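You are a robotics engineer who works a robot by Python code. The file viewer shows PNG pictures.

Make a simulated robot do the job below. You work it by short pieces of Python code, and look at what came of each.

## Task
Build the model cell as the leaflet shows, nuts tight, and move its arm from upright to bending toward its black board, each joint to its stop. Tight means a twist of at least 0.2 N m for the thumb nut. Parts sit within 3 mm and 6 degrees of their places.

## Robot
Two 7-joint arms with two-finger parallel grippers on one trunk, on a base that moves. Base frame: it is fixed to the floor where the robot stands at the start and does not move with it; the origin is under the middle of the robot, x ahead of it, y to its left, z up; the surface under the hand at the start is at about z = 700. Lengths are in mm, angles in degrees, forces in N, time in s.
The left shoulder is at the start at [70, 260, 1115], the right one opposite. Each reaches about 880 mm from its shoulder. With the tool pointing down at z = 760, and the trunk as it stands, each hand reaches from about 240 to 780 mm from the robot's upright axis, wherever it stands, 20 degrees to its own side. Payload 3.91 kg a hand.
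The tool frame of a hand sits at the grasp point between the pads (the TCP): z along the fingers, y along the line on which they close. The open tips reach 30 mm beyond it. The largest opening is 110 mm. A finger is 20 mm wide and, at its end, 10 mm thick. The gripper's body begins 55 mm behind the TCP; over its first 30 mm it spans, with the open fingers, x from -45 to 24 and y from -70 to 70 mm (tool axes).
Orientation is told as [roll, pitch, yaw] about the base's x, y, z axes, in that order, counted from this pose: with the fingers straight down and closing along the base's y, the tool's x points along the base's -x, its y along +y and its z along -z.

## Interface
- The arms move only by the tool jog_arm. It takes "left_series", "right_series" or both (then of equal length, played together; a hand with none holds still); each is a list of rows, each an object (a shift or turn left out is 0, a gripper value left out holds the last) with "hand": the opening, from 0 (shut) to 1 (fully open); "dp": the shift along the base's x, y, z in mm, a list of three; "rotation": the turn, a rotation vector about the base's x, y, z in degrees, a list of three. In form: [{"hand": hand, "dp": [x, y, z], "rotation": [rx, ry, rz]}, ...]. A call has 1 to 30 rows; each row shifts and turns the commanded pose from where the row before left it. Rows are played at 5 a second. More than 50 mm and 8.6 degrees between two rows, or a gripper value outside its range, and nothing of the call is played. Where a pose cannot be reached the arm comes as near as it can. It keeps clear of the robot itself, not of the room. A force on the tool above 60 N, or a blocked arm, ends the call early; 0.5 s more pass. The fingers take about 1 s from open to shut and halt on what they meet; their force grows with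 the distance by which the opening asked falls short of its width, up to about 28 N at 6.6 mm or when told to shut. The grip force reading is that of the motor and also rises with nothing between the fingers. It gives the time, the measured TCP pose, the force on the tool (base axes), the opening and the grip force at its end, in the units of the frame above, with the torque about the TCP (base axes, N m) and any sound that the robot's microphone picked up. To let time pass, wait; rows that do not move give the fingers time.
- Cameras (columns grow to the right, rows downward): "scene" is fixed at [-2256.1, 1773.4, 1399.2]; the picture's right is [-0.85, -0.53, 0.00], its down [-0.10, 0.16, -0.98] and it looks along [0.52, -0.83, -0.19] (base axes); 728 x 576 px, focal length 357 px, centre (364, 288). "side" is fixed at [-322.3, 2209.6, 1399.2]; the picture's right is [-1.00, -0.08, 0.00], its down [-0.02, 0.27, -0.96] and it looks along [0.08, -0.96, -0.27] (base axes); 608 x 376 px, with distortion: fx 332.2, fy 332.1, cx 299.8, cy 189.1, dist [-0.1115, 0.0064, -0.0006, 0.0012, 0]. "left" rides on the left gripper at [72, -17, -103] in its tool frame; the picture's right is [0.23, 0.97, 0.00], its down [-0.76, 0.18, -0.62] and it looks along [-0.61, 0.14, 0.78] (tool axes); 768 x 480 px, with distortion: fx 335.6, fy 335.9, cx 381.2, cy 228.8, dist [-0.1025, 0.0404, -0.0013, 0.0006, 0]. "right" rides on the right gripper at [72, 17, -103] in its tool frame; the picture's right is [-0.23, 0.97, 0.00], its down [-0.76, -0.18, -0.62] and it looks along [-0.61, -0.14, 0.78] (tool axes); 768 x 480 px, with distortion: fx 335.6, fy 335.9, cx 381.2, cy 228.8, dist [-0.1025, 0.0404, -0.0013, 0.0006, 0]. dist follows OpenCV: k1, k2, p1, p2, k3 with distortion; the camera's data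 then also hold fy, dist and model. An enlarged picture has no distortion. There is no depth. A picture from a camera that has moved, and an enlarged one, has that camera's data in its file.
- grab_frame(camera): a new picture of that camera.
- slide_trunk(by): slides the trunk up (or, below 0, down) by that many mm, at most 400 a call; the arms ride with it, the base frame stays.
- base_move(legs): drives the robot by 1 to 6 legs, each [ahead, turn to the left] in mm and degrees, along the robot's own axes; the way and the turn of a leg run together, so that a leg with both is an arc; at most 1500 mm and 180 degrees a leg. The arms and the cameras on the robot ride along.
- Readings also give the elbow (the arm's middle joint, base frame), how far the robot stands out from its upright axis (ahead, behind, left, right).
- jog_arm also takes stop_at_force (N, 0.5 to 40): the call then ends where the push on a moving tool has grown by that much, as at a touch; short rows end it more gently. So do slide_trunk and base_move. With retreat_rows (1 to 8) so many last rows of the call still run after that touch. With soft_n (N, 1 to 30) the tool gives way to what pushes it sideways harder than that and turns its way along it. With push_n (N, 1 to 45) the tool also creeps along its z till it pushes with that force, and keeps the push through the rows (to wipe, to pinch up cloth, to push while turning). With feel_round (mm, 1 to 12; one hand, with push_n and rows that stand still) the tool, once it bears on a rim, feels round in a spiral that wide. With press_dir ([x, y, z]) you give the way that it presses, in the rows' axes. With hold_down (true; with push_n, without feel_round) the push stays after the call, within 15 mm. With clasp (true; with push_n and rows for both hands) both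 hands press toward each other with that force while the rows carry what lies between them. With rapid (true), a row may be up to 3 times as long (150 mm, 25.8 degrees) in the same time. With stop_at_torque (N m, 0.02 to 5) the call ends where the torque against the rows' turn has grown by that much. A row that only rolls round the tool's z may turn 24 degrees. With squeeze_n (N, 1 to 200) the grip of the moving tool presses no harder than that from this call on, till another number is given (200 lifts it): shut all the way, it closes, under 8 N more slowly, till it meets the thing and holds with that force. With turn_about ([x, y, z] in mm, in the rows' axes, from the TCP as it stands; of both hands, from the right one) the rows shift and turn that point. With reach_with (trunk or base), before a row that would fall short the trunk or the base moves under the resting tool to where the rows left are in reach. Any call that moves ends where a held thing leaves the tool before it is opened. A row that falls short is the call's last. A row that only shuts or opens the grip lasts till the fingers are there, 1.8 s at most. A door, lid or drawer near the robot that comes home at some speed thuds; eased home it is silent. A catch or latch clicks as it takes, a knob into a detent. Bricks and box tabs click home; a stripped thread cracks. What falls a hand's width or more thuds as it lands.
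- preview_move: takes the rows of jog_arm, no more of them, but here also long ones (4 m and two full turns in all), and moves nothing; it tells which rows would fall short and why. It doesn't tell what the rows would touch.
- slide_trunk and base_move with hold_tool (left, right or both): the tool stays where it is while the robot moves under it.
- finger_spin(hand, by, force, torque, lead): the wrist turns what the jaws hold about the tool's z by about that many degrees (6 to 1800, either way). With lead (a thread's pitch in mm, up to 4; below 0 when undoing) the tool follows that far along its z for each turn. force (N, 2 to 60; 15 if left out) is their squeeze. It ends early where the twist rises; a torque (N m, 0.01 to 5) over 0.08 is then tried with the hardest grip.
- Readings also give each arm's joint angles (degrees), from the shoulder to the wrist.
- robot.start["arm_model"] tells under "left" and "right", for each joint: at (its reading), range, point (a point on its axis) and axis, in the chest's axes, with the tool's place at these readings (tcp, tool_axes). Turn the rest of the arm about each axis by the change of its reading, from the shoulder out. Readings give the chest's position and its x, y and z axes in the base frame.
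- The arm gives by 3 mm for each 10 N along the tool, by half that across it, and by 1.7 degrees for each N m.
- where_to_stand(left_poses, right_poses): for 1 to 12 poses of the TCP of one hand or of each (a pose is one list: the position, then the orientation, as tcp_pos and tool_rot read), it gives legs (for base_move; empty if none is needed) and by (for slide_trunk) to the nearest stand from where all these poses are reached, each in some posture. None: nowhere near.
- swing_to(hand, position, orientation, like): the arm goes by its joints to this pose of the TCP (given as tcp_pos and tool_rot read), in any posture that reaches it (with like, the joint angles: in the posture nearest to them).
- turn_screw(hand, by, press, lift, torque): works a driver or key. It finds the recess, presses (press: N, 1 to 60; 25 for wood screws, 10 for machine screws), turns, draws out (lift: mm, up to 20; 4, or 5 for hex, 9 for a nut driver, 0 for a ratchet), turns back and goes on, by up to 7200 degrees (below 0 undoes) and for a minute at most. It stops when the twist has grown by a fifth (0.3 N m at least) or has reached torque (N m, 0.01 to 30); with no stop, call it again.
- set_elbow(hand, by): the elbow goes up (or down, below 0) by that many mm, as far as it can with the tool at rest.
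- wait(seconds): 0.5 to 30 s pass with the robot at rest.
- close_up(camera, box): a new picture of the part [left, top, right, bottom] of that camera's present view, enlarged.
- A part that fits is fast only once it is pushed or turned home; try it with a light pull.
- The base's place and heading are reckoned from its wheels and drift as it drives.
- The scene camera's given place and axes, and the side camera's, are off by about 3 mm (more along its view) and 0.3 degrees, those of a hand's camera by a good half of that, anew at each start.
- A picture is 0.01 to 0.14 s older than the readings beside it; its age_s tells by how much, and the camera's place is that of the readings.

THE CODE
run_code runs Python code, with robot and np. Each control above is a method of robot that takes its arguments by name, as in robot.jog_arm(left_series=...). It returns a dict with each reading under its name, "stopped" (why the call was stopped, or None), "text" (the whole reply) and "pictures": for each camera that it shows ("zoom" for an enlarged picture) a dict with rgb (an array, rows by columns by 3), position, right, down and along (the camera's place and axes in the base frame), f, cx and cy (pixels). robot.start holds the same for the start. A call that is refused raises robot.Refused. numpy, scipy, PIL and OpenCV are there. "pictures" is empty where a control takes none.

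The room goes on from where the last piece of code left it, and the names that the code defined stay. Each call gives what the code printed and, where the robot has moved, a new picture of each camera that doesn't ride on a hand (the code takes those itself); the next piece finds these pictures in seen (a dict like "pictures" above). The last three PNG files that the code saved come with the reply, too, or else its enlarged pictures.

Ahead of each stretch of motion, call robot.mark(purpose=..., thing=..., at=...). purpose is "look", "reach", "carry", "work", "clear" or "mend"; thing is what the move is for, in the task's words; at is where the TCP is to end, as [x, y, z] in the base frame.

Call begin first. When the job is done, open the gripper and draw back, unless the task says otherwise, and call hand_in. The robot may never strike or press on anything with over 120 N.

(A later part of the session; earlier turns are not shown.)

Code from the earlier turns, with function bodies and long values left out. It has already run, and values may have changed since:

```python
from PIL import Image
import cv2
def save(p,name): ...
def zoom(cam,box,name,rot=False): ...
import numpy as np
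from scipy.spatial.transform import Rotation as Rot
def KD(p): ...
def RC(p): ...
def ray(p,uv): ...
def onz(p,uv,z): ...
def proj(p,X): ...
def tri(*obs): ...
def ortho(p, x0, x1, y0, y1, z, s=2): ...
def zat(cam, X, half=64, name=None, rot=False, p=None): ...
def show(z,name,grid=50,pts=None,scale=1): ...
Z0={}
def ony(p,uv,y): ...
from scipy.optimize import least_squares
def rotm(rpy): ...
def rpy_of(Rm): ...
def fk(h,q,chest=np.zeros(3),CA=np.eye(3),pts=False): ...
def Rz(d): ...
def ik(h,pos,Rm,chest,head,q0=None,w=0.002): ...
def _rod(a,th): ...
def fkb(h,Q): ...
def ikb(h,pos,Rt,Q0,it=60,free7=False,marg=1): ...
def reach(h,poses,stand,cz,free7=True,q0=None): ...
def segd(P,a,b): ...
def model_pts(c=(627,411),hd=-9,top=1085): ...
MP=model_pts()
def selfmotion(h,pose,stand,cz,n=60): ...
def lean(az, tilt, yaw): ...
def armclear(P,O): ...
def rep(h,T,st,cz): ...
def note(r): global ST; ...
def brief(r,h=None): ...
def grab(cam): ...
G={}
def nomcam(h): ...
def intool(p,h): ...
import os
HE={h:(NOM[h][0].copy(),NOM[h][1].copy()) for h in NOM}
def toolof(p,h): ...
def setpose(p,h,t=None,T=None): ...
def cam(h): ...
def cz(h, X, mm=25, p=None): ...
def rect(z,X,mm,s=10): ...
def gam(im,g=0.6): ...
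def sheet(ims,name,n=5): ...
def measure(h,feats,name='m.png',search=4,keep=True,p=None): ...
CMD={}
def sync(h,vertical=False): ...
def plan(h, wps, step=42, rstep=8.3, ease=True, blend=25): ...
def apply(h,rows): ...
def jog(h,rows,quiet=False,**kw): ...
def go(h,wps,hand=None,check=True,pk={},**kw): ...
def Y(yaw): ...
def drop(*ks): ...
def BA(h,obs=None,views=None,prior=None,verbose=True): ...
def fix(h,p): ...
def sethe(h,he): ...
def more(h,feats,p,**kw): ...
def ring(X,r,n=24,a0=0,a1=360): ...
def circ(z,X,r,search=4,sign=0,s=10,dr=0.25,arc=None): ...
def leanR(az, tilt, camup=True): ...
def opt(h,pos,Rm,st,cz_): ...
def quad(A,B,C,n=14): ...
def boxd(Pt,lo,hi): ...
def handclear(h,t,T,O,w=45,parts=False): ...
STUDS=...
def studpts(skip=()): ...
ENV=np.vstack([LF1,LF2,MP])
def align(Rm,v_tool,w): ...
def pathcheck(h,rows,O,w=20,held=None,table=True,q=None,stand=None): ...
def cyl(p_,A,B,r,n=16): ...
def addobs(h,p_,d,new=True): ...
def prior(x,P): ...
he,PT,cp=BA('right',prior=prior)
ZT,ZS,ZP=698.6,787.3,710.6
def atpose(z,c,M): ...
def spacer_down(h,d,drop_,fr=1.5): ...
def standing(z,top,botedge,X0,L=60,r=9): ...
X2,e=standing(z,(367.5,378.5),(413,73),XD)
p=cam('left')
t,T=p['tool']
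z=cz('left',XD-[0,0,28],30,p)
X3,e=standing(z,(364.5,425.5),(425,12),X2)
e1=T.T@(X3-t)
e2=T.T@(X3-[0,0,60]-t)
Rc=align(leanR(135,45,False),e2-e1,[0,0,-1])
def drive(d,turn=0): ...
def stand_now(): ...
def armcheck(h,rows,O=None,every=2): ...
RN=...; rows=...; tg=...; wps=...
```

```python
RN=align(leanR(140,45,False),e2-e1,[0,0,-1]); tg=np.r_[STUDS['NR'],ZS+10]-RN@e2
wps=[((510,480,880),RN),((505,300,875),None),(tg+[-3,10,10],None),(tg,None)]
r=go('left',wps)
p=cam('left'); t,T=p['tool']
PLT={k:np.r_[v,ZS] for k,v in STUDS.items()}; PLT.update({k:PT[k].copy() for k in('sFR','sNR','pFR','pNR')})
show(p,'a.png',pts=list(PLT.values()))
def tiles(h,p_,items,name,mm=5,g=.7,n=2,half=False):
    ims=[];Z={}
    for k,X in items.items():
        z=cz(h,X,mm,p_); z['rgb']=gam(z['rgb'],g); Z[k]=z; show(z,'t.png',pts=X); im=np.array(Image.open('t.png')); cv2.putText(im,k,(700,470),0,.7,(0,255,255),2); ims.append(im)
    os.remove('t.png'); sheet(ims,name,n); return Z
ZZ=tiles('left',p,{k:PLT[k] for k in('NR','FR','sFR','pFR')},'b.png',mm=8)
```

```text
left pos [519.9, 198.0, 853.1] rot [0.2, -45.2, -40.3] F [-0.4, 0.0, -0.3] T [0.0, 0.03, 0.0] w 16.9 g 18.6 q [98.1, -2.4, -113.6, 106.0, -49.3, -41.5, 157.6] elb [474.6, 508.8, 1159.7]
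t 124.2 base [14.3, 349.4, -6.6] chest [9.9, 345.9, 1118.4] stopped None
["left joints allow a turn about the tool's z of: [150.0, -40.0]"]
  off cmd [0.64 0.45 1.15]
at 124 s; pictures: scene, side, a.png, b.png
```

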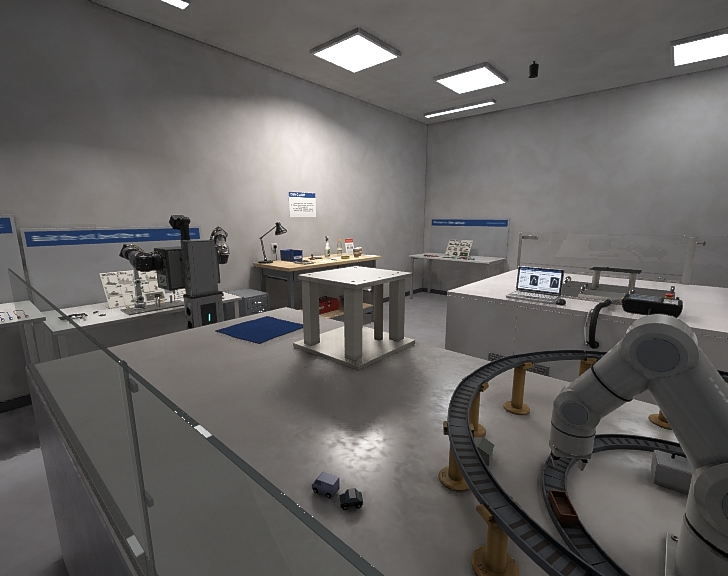

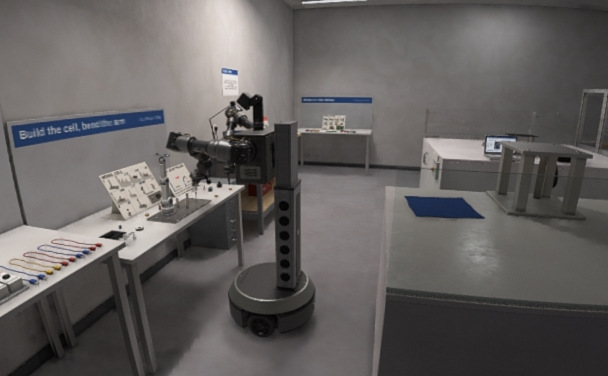

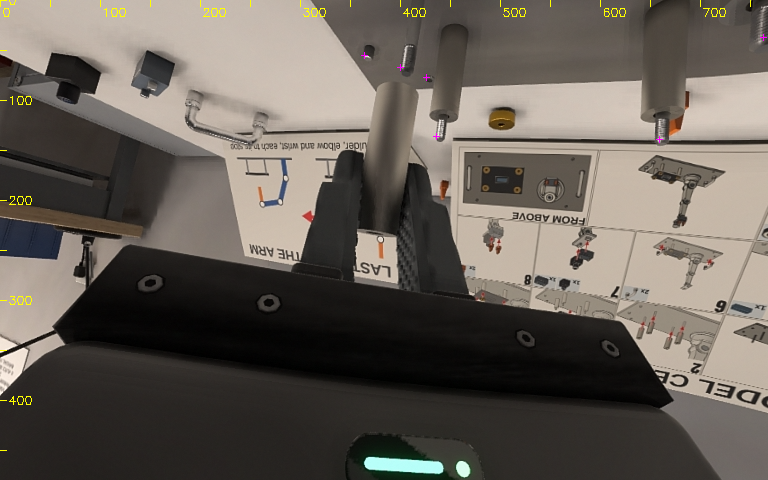

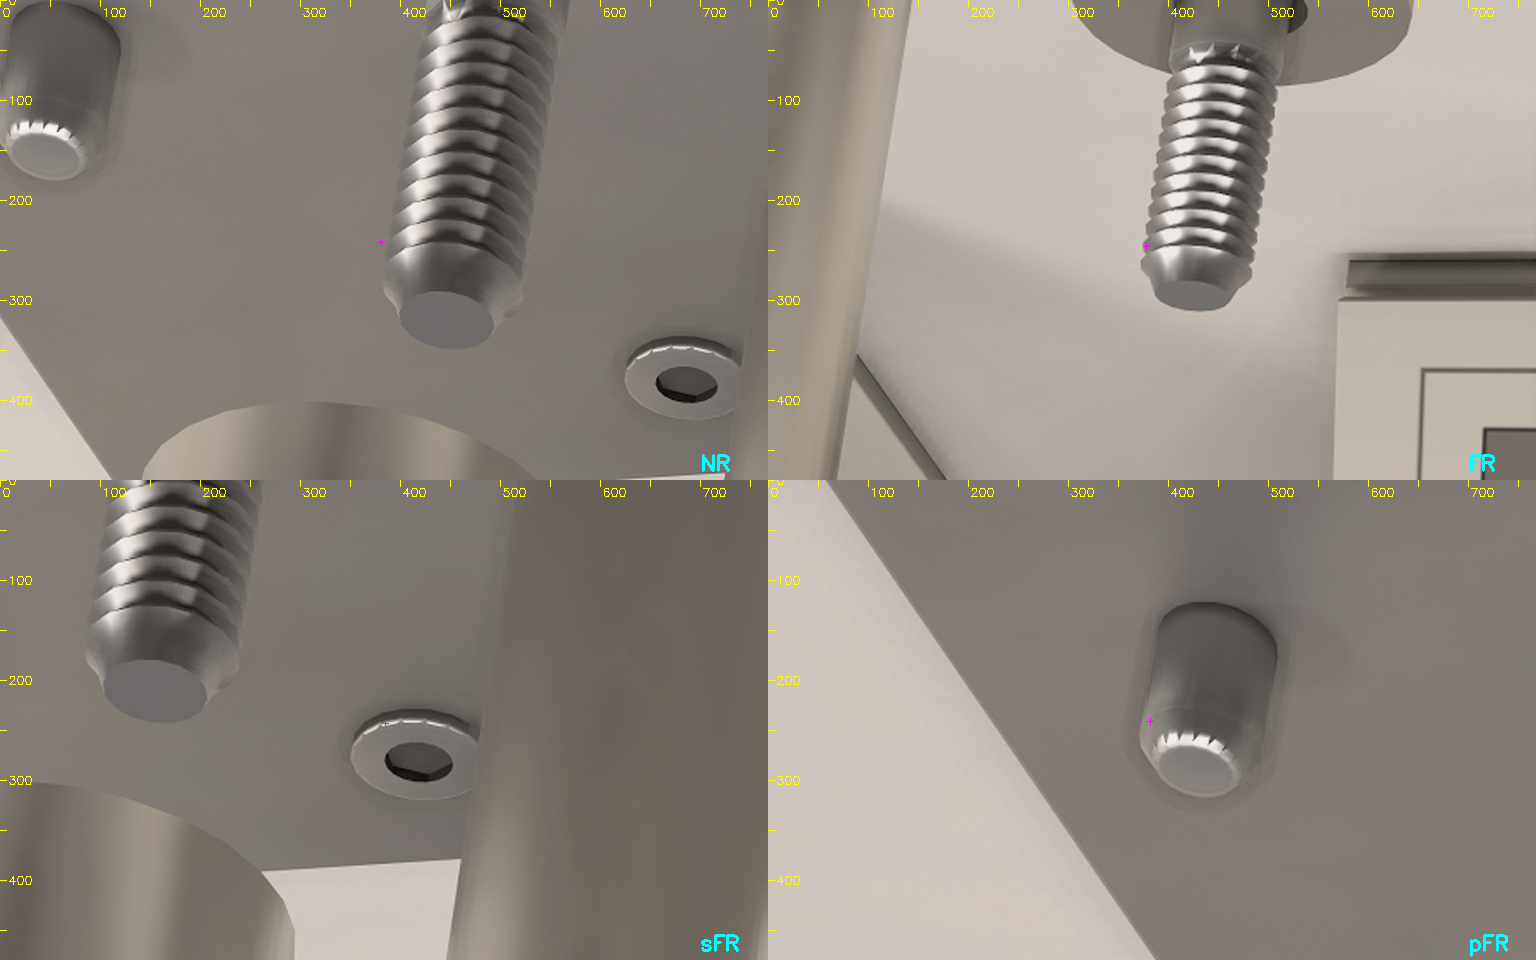

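```python
px={'NR':(446,320),'FR':(424.5,296),'sFR':(419,282),'pFR':(429,291)}
Z2=tiles('left',p,{k:PLT[k]+[2,2,2] for k in('FL','NL')},'b.png',mm=8)
```

```text
at 124 s; pictures: b.png
```

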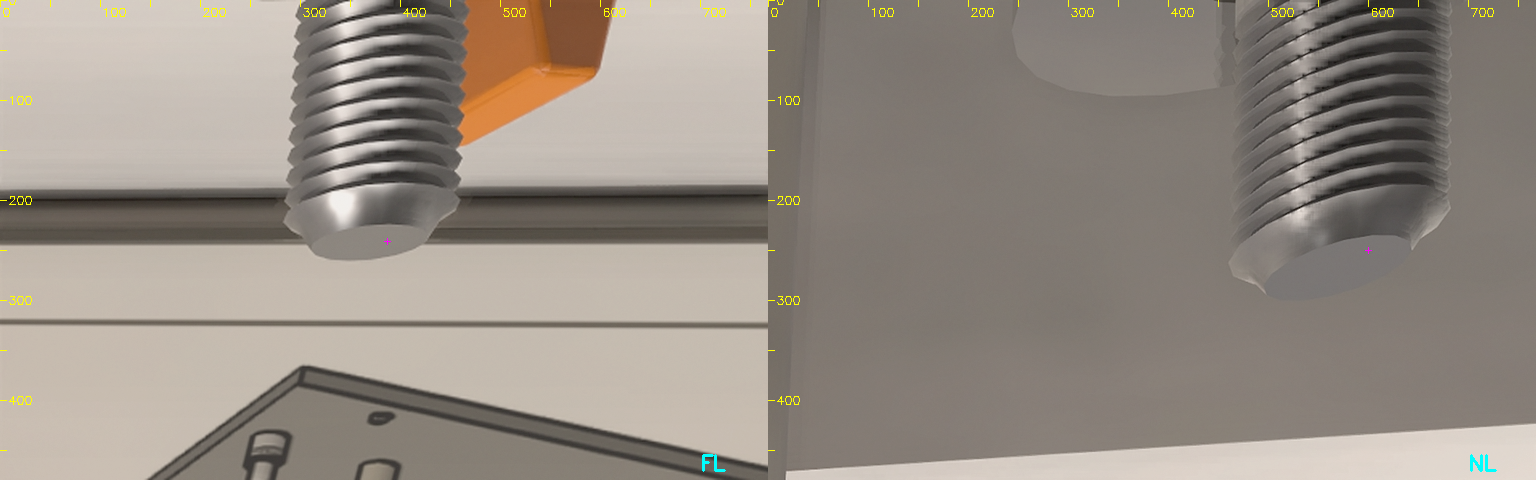

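```python
ZZ.update(Z2); px.update({'FL':(368,242),'NL':(571,268)})
def pnp(obs,model,ctr=None,rs=(.25,.25,.6),sig=.12,verbose=True):
    # rigid move of the model (into this view's frame) that fits the rays
    ks=list(obs); M_=np.array([model[k] for k in ks]); ctr=M_.mean(0) if ctr is None else np.array(ctr); rays=[ray(*obs[k]) if isinstance(obs[k][0],dict) else obs[k] for k in ks]
    def tf(x): Rm=Rot.from_rotvec(np.radians(x[3:])).as_matrix(); return lambda X:(np.array(X)-ctr)@Rm.T+ctr+x[:3]
    def f(x,raw=False):
        X=tf(x)(M_); e=np.array([np.cross(X[i]-o,d) for i,(o,d) in enumerate(rays)])
        return np.linalg.norm(e,axis=1) if raw else np.r_[e.ravel()/sig,x[3:]/np.array(rs),x[:3]/6]
    s=least_squares(f,np.zeros(6),loss='soft_l1',f_scale=2)
    if verbose: print('shift',s.x[:3],'turn',s.x[3:],'res',dict(zip(ks,f(s.x,True).round(2))))
    return tf(s.x),s.x
tf,x=pnp({k:(ZZ[k],px[k]) for k in px},PLT)
NRv=tf(PLT['NR']); A,B=t+T@e1,t+T@e2; print(NRv,A,B)
ims=[]
for X in(B+[0,0,3],A):
    z=cz('left',X,9,p); z['rgb']=gam(z['rgb'],.7); show(z,'t.png',pts=np.vstack([cyl(p,A,B,9,32),ring(A,3.6,12)])); ims.append(np.array(Image.open('t.png')))
os.remove('t.png'); sheet(ims,'a.png',2)
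```

```text
shift [3.39 1.59 1.5 ] turn [0.02 0.11 0.  ] res {'NR': np.float64(0.03), 'FR': np.float64(0.12), 'sFR': np.float64(0.12), 'pFR': np.float64(0.24), 'FL': np.float64(0.06), 'NL': np.float64(0.12)}
[528.86 194.25 788.9 ] [527.   192.48 859.06] [526.93 192.6  799.06]
at 124 s; pictures: a.png
```

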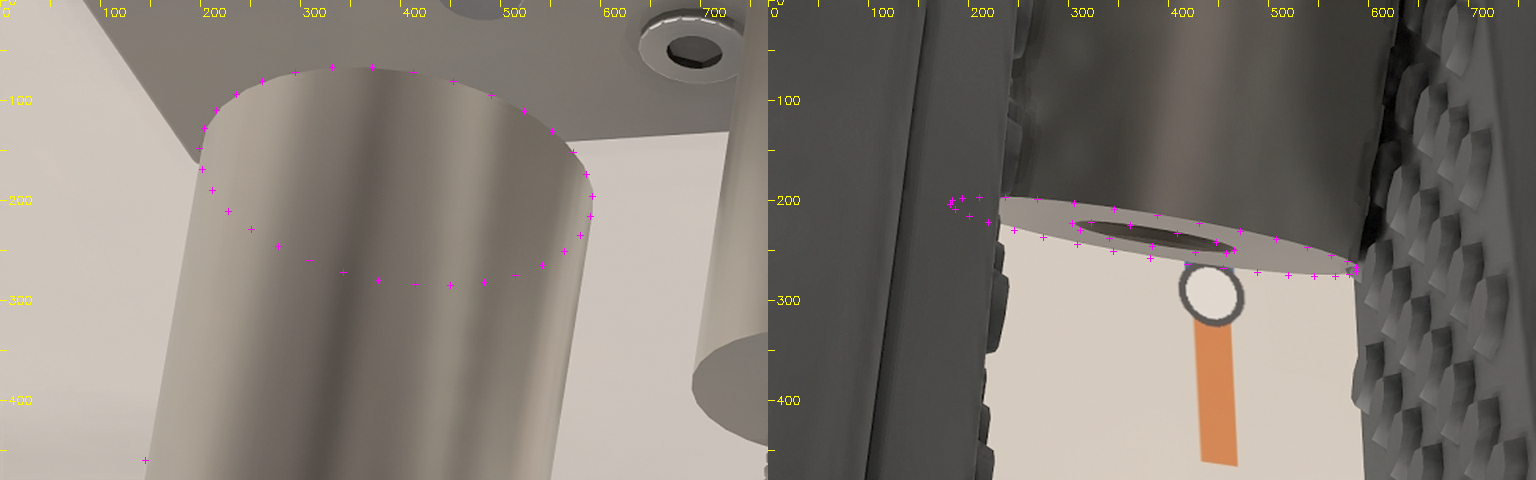

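```python
d=NRv-B; r=spacer_down('left',d[:2],B[2]-(NRv[2]-(ZS-ZP)))
p=cam('left'); show(p,'a.png')
```

```text
left pos [522.5, 198.1, 765.8] rot [0.3, -45.2, -40.4] F [0.7, -0.2, 0.2] T [-0.02, -0.04, 0.0] w 16.9 g 18.7 q [86.0, -1.0, -117.6, 99.1, -37.7, -47.7, 142.7] elb [478.2, 521.0, 1077.4]
t 128.9 base [14.3, 349.4, -6.7] chest [10.0, 345.2, 1117.3] stopped stopped in row 12 (left hand): the force on the tool changed by as much as was asked; the commanded pose now lies on the row's line, as far along as the tool got
["left joints allow a turn about the tool's z of: [340.0, -160.0]", "stopped in row 12 (left hand): the force on the tool changed by as much as was asked; the commanded pose now lies on the row's line, as far along as the tool got"]
  off cmd [ 1.31 -1.1   3.71]
went 87.30000000000007 of 86.8569096853513
at 129 s; pictures: scene, side, a.png
```

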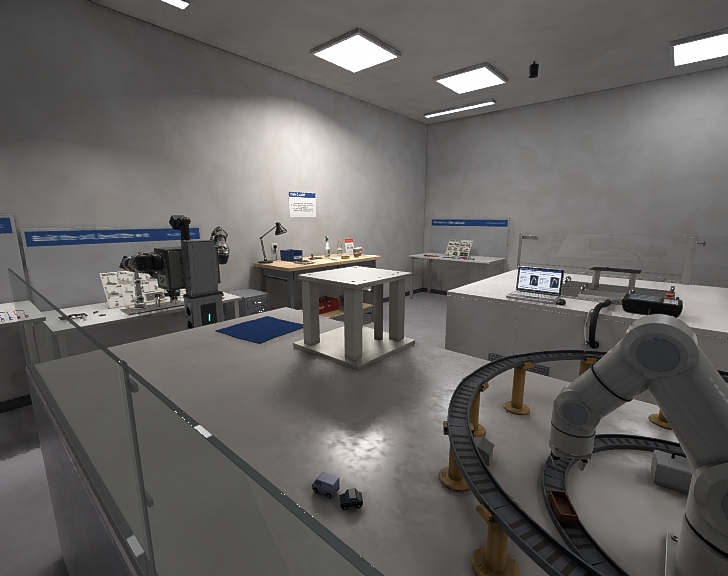

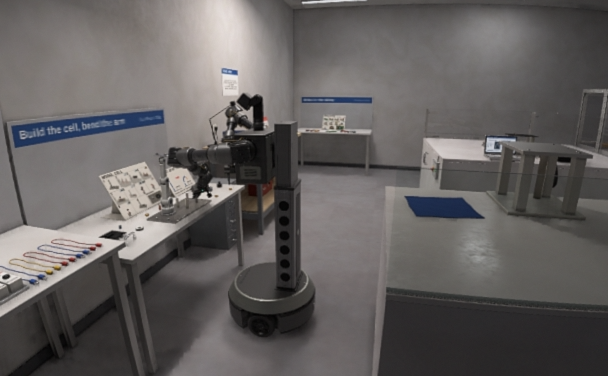

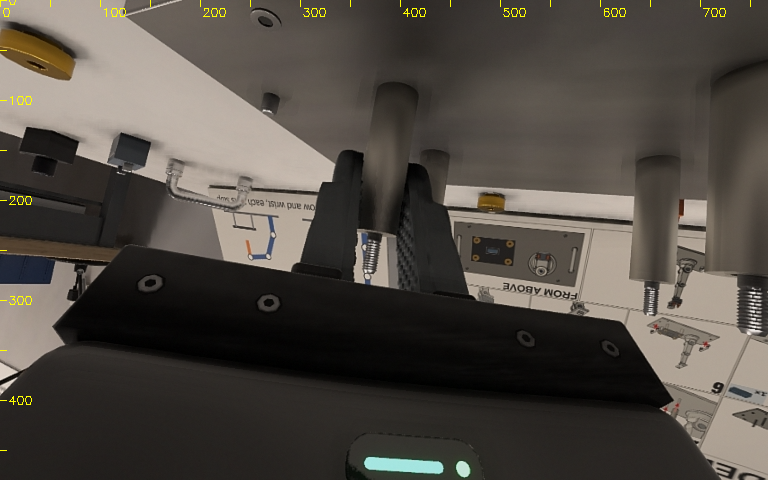

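```python
zb=setpose(Z0['L_board'],'left'); zb['rgb']=gam(zb['rgb'],.5); show(zb,'a.png',scale=1.5)
im=rect(zb,(778,790,711),90,6); Image.fromarray(im).save('b.png')
```

```text
at 129 s; pictures: a.png, b.png
```

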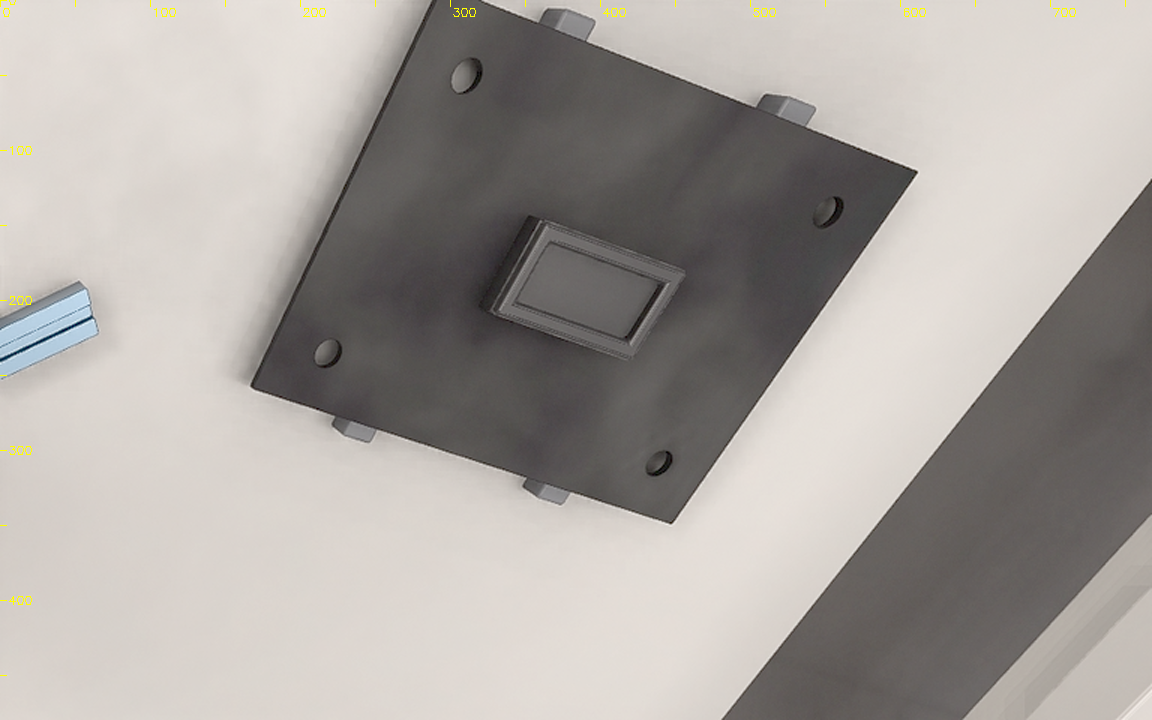

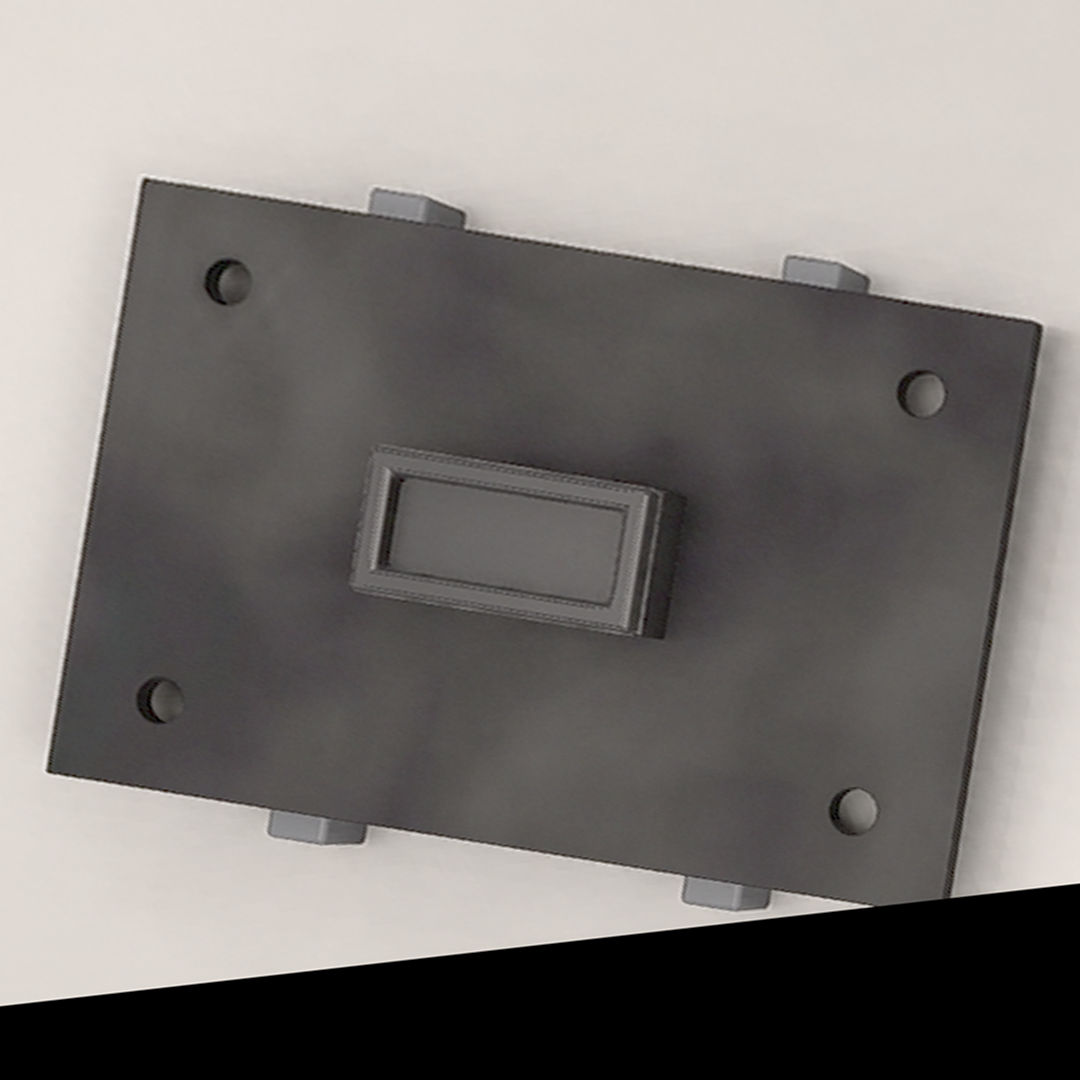

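```python
st,cz_=stand_now(); fw=Rz(st[2])[:,0]
for dd in(80,100,120):
    s2=(st[0]+dd*fw[0],st[1]+dd*fw[1],st[2]); print(dd,[opt('left',np.array([780,797,zz]),Y(-99.2),s2,cz_) for zz in(735,830)])
fix('left',p); t,T=p['tool']
tg=np.array([780,797,812])-120*fw
wps=[(t-T[:,2]*60+[0,0,25],None),((480,340,890),leanR(128,35,False)),((540,600,880),Y(-85)),(tg,Y(-99.2))]
rows=plan('left',wps); pathcheck('left',rows,np.vstack([ENV,studpts()]),w=44); armcheck('left',rows); print(robot.preview_move(left_series=rows)['text'])
```

```text
80 ['[  82.   26. -139.   18.  -58.   45.    6.] [  87.   30. -146.   33.  -47.   43.   19.] elb z 1043-1075 cl 193..218', '[  98.   32. -139.   37.  -65.   39.    9.] [ 100.   32. -146.   42.  -57.   42.   16.] elb z 1138-1151 cl 236..243']
100 ['[  80.   30. -110.   16.  -74.   21.  -12.] [  91.   35. -143.   45.  -48.   35.   21.] elb z 1047-1098 cl 206..240', '[ 101.   38. -134.   48.  -66.   31.   11.] [ 104.   37. -144.   53.  -57.   35.   18.] elb z 1153-1168 cl 259..260']
120 ['[ 77.  41. -88.  34. -78.  -1.  -9.] [  93.   39. -140.   54.  -49.   29.   21.] elb z 1049-1111 cl 249..252', '[ 102.   43. -130.   57.  -68.   24.   13.] [ 106.   41. -142.   60.  -58.   30.   20.] elb z 1158-1177 cl 266..267']
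clearance along path [13, 27, 55, 53, 72, 56, 49, 37, 46, 67, 92, 117, 144, 176, 210, 246, 282, 290, 295]
arm clearance ['65..122', '96..146', '115..120', '98..98', '84..84', '101..101', '141..142', '197..202', '254..262', '296..310']
every row is in reach
at 129 s; pictures: scene, side
```

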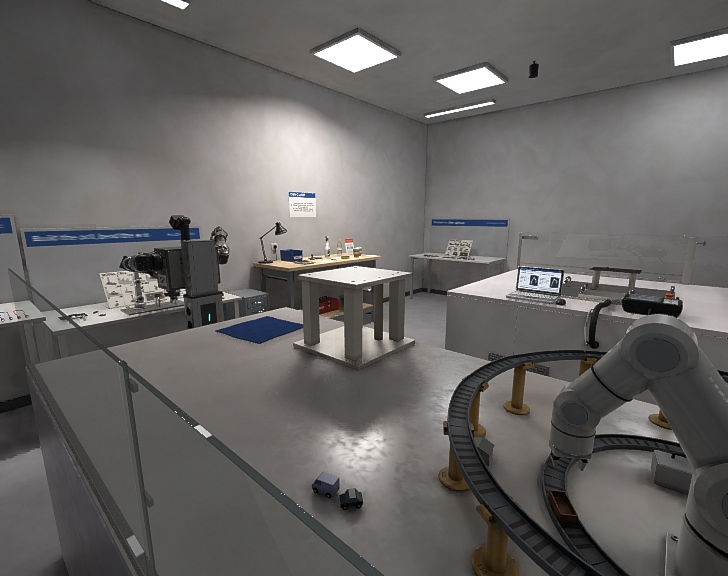

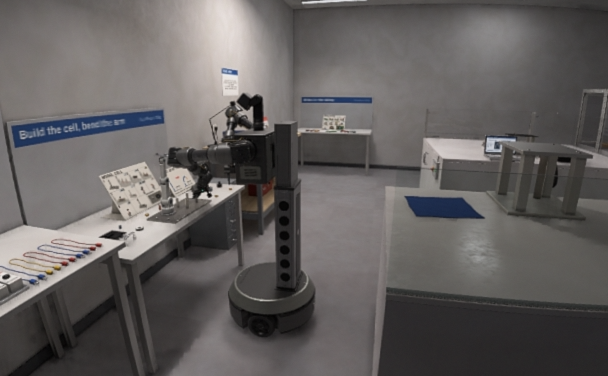

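```python
pathcheck('left',rows,np.vstack([ENV,studpts()]),w=110)
robot.mark(purpose='clear',thing='spacer',at=[490,225,835])
r=jog('left',[{'hand':42/110}],quiet=True)
robot.mark(purpose='reach',thing='black board',at=[778,796,735])
rows[12]['hand']=1.0
r=jog('left',rows)
p=cam('left'); G['Lh']=p; Z0['L_handle']=cz('left',(645,810,715),65,p)
r=drive(120)
p=cam('left'); show(p,'a.png')
bc=np.array([778,789,714.]); HB={k:bc+Rz(-9.2)@np.array([sx*35,sy*57.9,0]) for k,(sx,sy) in{'FL':(1,1),'NL':(-1,1),'FR':(1,-1),'NR':(-1,-1)}.items()}
m=measure('left',{k:(X,4,0,.06) for k,X in HB.items()},p=p,search=6,keep=False)
```

```text
clearance along path [30, 35, 35, 46, 69, 53, 44, 37, 46, 67, 92, 117, 144, 176, 210, 246, 277, 289, 295]
left pos [659.7, 812.9, 812.6] rot [0.3, 0.1, -99.3] F [0.0, 0.3, -0.1] T [0.01, 0.01, 0.02] w 109.7 g 0.1 q [98.5, 43.9, -126.2, 56.1, -67.1, 21.5, 12.0] elb [424.7, 805.4, 1145.3]
t 134.1 base [14.3, 349.4, -6.6] chest [9.0, 347.3, 1120.2] stopped None
["left joints allow a turn about the tool's z of: [190.0, -170.0]"]
  off cmd [-1.11  2.    0.6 ]
left pos [777.7, 800.1, 813.9] rot [0.4, 0.0, -99.1] F [0.7, -0.4, -0.8] T [0.0, -0.04, -0.02] w 109.7 g 0.0 q [98.6, 44.0, -126.2, 56.2, -67.2, 21.4, 12.1] elb [543.0, 792.8, 1146.4]
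right pos [433.2, 22.3, 828.9] rot [0.0, -0.2, 100.3] F [-0.9, 0.3, -0.2] T [0.0, 0.01, 0.01] w 43.6 g 0.1 q [119.3, 29.8, -146.8, 143.3, -44.3, -13.0, 78.1] elb [454.2, -141.6, 1260.3]
t 135.9 base [128.9, 329.8, -6.6] chest [130.1, 333.1, 1121.4] stopped None
FL [821.31 841.23 714.  ] r 3.90
NL [751.55 852.29 714.  ] r 3.94
FR [802.76 726.08 714.  ] r 3.94
NR [733.33 737.28 714.  ] r 3.91
at 136 s; pictures: scene, side, a.png, m.png
```

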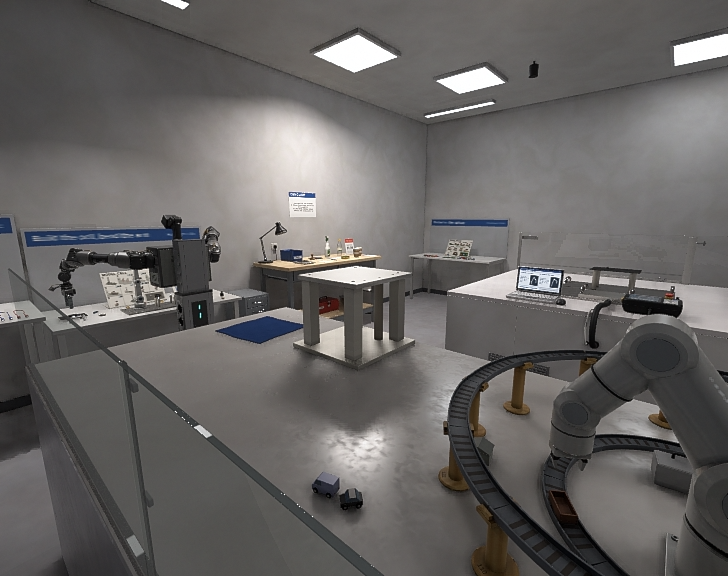

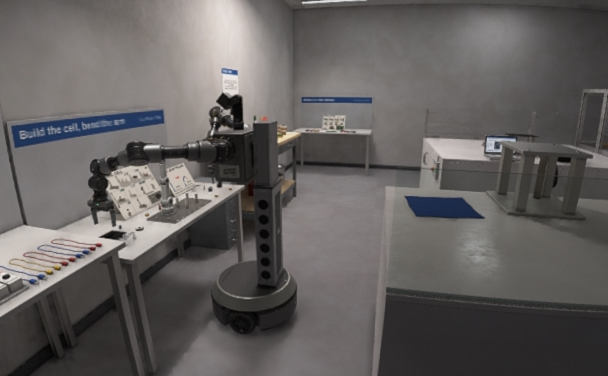

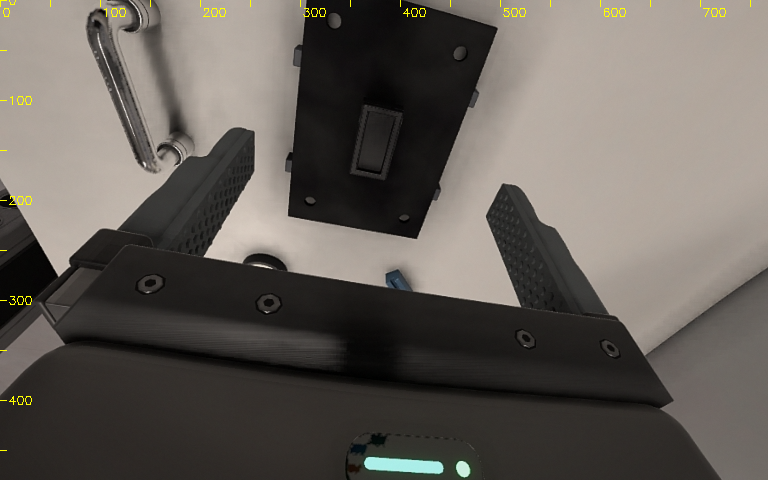

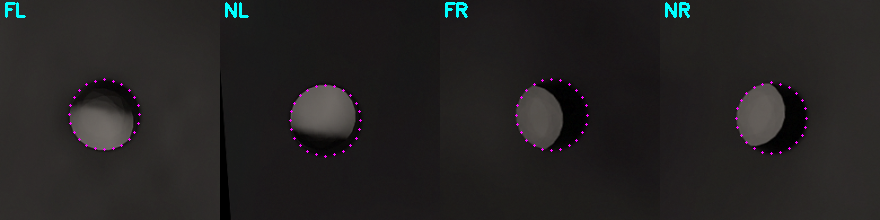

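```python
def rays_to(p_,m_): 
    o=np.array(p_['position']); return {k:(o,(X-o)/np.linalg.norm(X-o)) for k,X in m_.items()}
tf,x=pnp(rays_to(p,m),HB,rs=(.25,.25,5)); c=tf(bc); hd=-9.2+x[5]; print(c,hd)
fix('left',p); CMD['left'][1]=p['tool'][1].copy()
CMD['left'][1]=rotm([0.35,0,-99.15])
g=c+8*Rz(hd)[:,1]+[0,0,21]
r=go('left',[(g+[0,0,22],Y(hd-90))],pk={'step':28},quiet=True)
r=jog('left',[{'dp':[0,0,-5.5]}]*4,stop_at_force=4)
p=cam('left'); t,T=p['tool']; show(p,'a.png'); HB={k:tf(X) for k,X in HB.items()}; bc=c
m=measure('left',{k:(X,3.95,0,.05) for k,X in HB.items()},p=p,search=3,keep=False)
tf,x=pnp(rays_to(p,m),HB,rs=(.25,.25,5)); print('centre in tool',T.T@(tf(bc)-t),rpy_of(T),hd+x[5])
```

```text
shift [-0.8   0.79  1.42] turn [ 0.1  -0.08  0.14] res {'FL': np.float64(0.07), 'NL': np.float64(0.05), 'FR': np.float64(0.08), 'NR': np.float64(0.07)}
[777.2  789.79 715.42] -9.06273813787823
left pos [778.8, 796.4, 734.4] rot [0.2, 0.2, -99.1] F [0.1, -0.1, -0.5] T [-0.01, 0.0, 0.02] w 109.7 g 0.0 q [88.3, 41.2, -125.0, 49.7, -59.9, 21.2, 12.1] elb [556.1, 777.5, 1092.0]
t 138.2 base [128.9, 329.8, -6.6] chest [131.5, 332.4, 1119.9] stopped None
["left joints allow a turn about the tool's z of: [190.0, -190.0]"]
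  off cmd [ 0.34 -1.29 -2.02]
FL [821.2  840.39 715.57] r 3.91
NL [751.71 851.37 715.5 ] r 3.92
FR [799.65 729.12 715.34] r 3.67
NR [730.95 739.62 715.26] r 4.10
shift [-1.17 -0.05 -0.01] turn [ 1.43  1.01 -1.33] res {'FL': np.float64(0.19), 'NL': np.float64(1.27), 'FR': np.float64(0.2), 'NR': np.float64(0.36)}
centre in tool [-7.2  -2.28 20.85] [  0.11   0.05 -99.07] -10.39571839975406
at 138 s; pictures: scene, side, a.png, m.png
```

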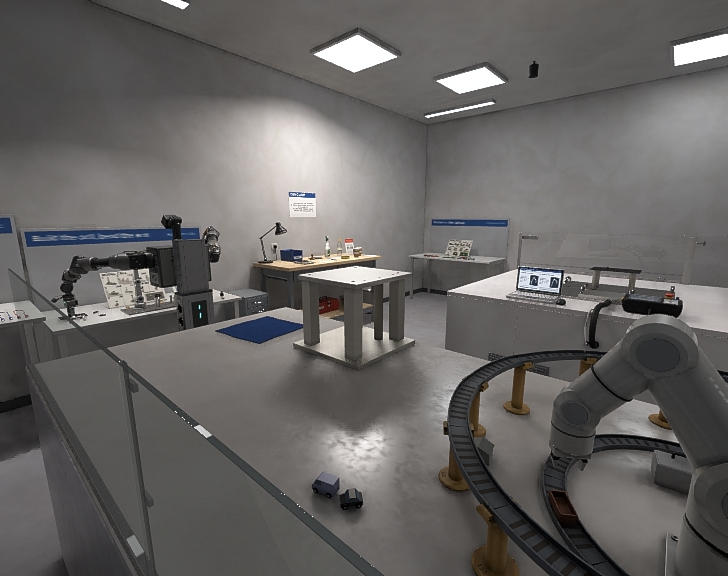

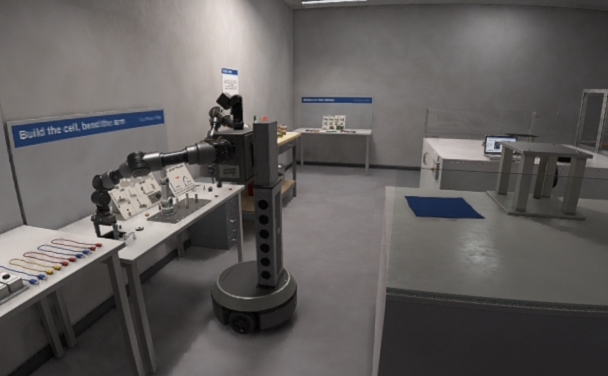

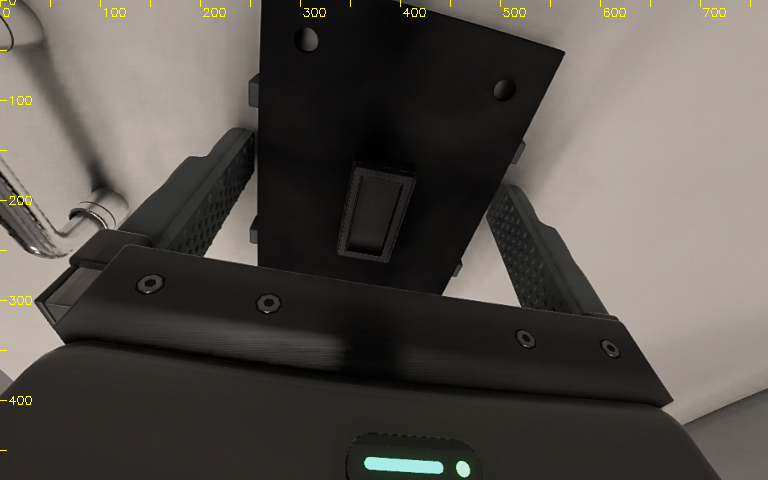

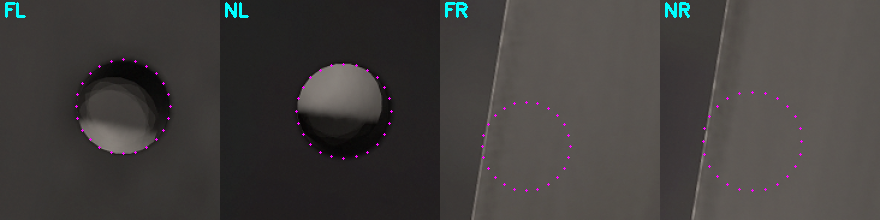

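```python
r=jog('left',[{'hand':0}],squeeze_n=12)
p=cam('left'); t,T=p['tool']
m=measure('left',{k:(m[k],3.92,0,.04) for k in('FL','NL')},p=p,search=3,keep=False)
HT={k:T.T@(X-t) for k,X in m.items()}; print(HT,np.linalg.norm(m['FL']-m['NL']))
assert 94<r['left_grip_width']<102
fix('left',p)
robot.mark(purpose='carry',thing='black board',at=[571,252,795])
r=go('left',[(t+[0,0,45],None),((745,740,865),None)],squeeze_n=26)
r=drive(-120)
p=cam('left'); t,T=p['tool']; show(p,'a.png')
m=measure('left',{k:(t+T@HT[k],3.92,0,.04) for k in('FL','NL')},p=p,search=3,keep=False,name='m2.png'); print({k:T.T@(X-t) for k,X in m.items()},np.linalg.norm(m['FL']-m['NL']))
```

```text
left pos [778.4, 796.0, 734.9] rot [0.1, 0.2, -99.1] F [0.5, 0.4, 0.7] T [0.01, -0.03, 0.0] w 99.6 g 11.5 q [88.3, 41.2, -124.9, 49.8, -60.1, 21.2, 12.1] elb [552.2, 777.5, 1095.7]
t 139.4 base [128.9, 329.8, -6.6] chest [131.4, 332.4, 1119.9] stopped None
["left joints allow a turn about the tool's z of: [190.0, -190.0]"]
  off cmd [-0.06 -1.69 -1.52]
FL [821.91 839.61 715.57] r 3.90
NL [752.4  850.61 715.5 ] r 3.93
{'FL': array([49.74, 35.5 , 21.28]), 'NL': array([ 49.64, -34.88,  21.27])} 70.38027839616491
left pos [744.4, 741.2, 861.8] rot [0.1, 0.2, -99.1] F [0.7, -0.5, -2.1] T [-0.01, 0.02, -0.01] w 99.5 g 26.7 q [105.8, 48.3, -119.9, 77.3, -74.7, 14.0, 25.6] elb [524.4, 814.9, 1179.4]
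t 141.1 base [128.9, 329.8, -6.6] chest [131.6, 332.6, 1120.3] stopped None
["left joints allow a turn about the tool's z of: [200.0, -150.0]"]
  off cmd [-0.6  1.2 -3.2]
left pos [627.8, 753.9, 861.8] rot [0.0, 0.2, -99.1] F [0.3, -0.5, -2.1] T [0.01, 0.04, -0.03] w 99.5 g 27.0 q [105.8, 48.2, -119.9, 77.2, -74.6, 14.0, 25.5] elb [404.4, 828.8, 1178.9]
right pos [318.4, 35.5, 827.5] rot [0.1, -0.2, 100.3] F [0.3, -1.3, -0.1] T [-0.04, 0.03, -0.01] w 43.6 g 0.1 q [119.2, 29.8, -146.8, 143.3, -44.3, -13.1, 78.1] elb [335.8, -128.8, 1263.7]
t 142.4 base [11.5, 343.5, -6.6] chest [12.3, 345.3, 1120.9] stopped None
FL [670.92 796.96 841.65] r 3.89
NL [601.45 807.93 841.72] r 3.93
{'FL': array([49.68, 35.46, 21.28]), 'NL': array([ 49.55, -34.88,  21.27])} 70.3335367377257
at 142 s; pictures: scene, side, m.png, a.png, m2.png
```

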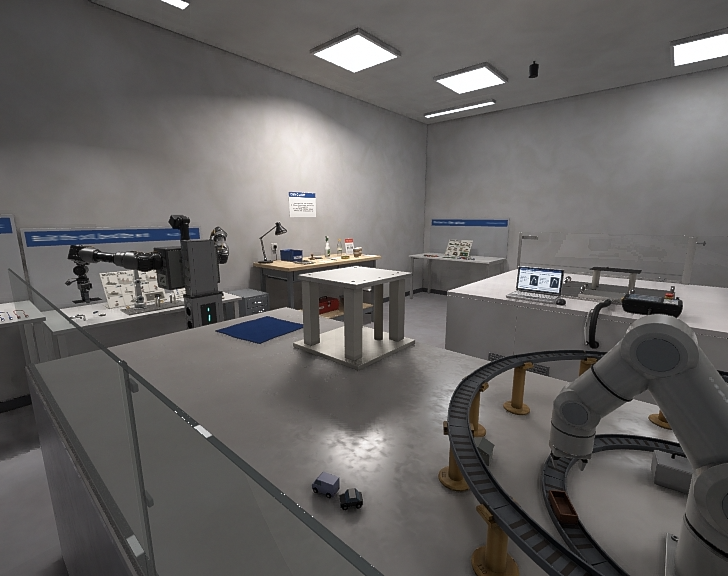

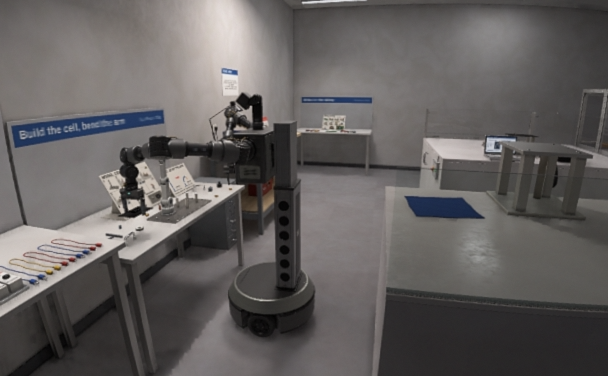

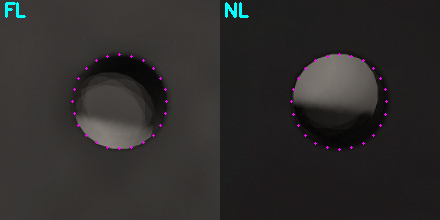

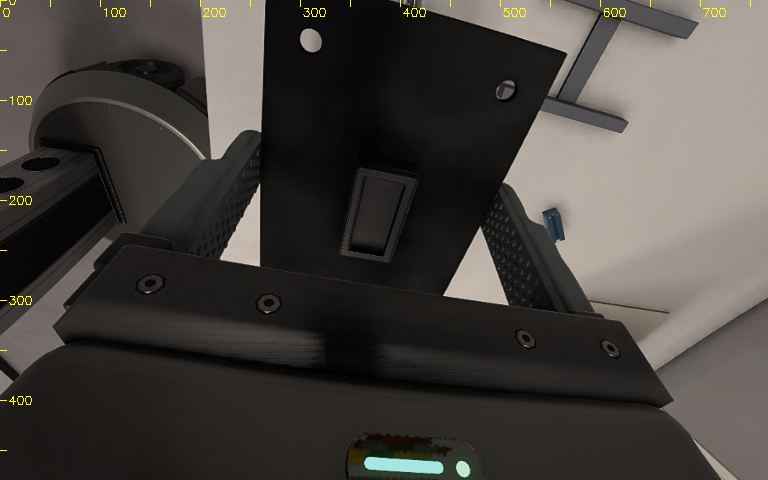

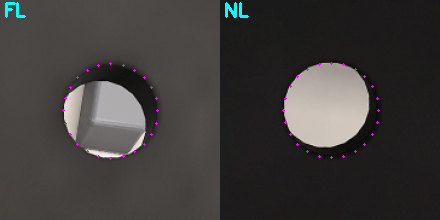

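```python
HT={k:T.T@(X-t) for k,X in m.items()}
c0=HE['left'][0]; kk=70/np.linalg.norm(HT['FL']-HT['NL']); HT={k:c0+(X-c0)*kk for k,X in HT.items()}; print(HT)
wps=[((500,620,862),None),((470,430,860),None),((488,265,850),Y(-99.3))]
rows=plan('left',wps); pathcheck('left',rows,np.vstack([ENV,studpts()]),w=100); armcheck('left',rows+[{'dp':[85,-12,-20]},{'dp':[0,0,-35]}],every=1)
txt=robot.preview_move(left_series=rows+[{'dp':[85,-12,-20]},{'dp':[0,0,-35]}])['text']; print(txt)
```

```text
{'FL': array([49.79, 35.21, 20.7 ]), 'NL': array([ 49.66, -34.79,  20.69])}
clearance along path [255, 222, 188, 159, 132, 99, 72, 64, 64, 59, 52, 36, 39, 51]
arm clearance ['237..242', '213..217', '190..192', '169..169', '148..148', '117..117', '90..91', '72..73', '67..68', '62..62', '61..61', '68..75', '68..83', '70..88', '41..61', '35..51']
every row is in reach
at 142 s; pictures: scene, side
```

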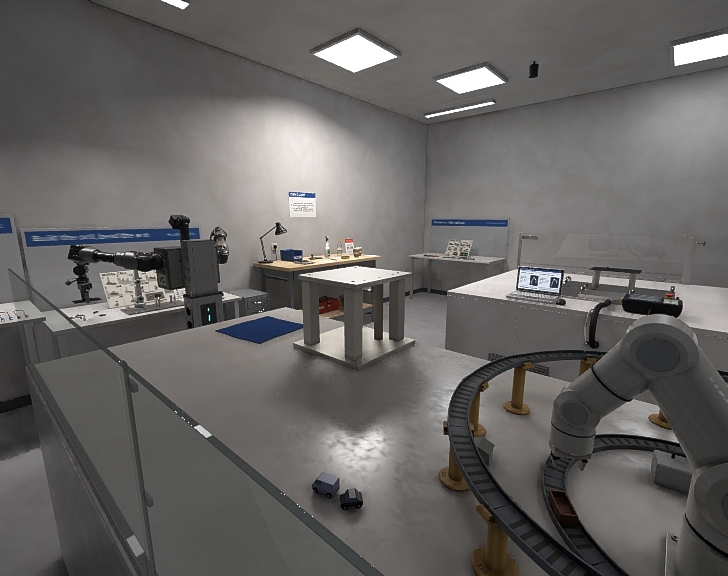

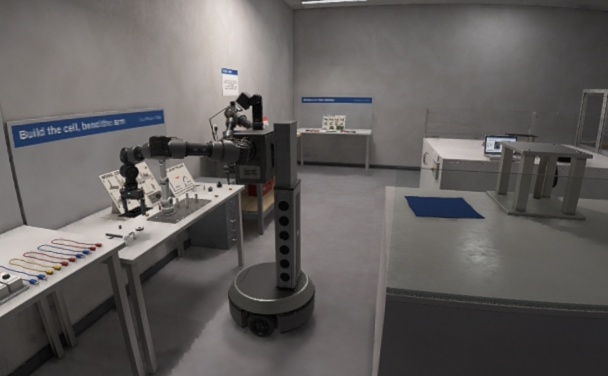

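```python
r=jog('left',rows)
p=cam('left'); t,T=p['tool']; show(p,'a.png',pts=list(PLT.values()))
zoom('side',[140,140,220,215],'b.png');
m=measure('left',{'FL':(PLT['FL']+[2,1,1.5],2,0,.08),'FR':(PLT['FR']+[2,1,1.5],2,0,.08),'sFR':(PLT['sFR']+[2,1,1.5],4.9,0,.05)},p=p,search=5,keep=False)
```

```text
left pos [483.7, 267.1, 852.8] rot [0.1, 0.2, -99.1] F [0.3, 0.0, -1.6] T [0.0, 0.0, 0.01] w 99.5 g 27.2 q [104.0, -5.3, -109.8, 91.4, -68.7, 13.4, 94.1] elb [466.6, 494.5, 1194.4]
t 145.7 base [11.6, 343.5, -6.6] chest [12.5, 346.1, 1112.1] stopped None
["left joints allow a turn about the tool's z of: [250.0, -80.0]"]
  off cmd [-4.3  2.1  2.8]
FL [615.67 298.17 788.8 ] r 1.94
FR [591.65 180.15 788.8 ] r 2.16
sFR [636.1  142.6  713.68] r 5.10
at 146 s; pictures: scene, side, a.png, b.png, m.png
```

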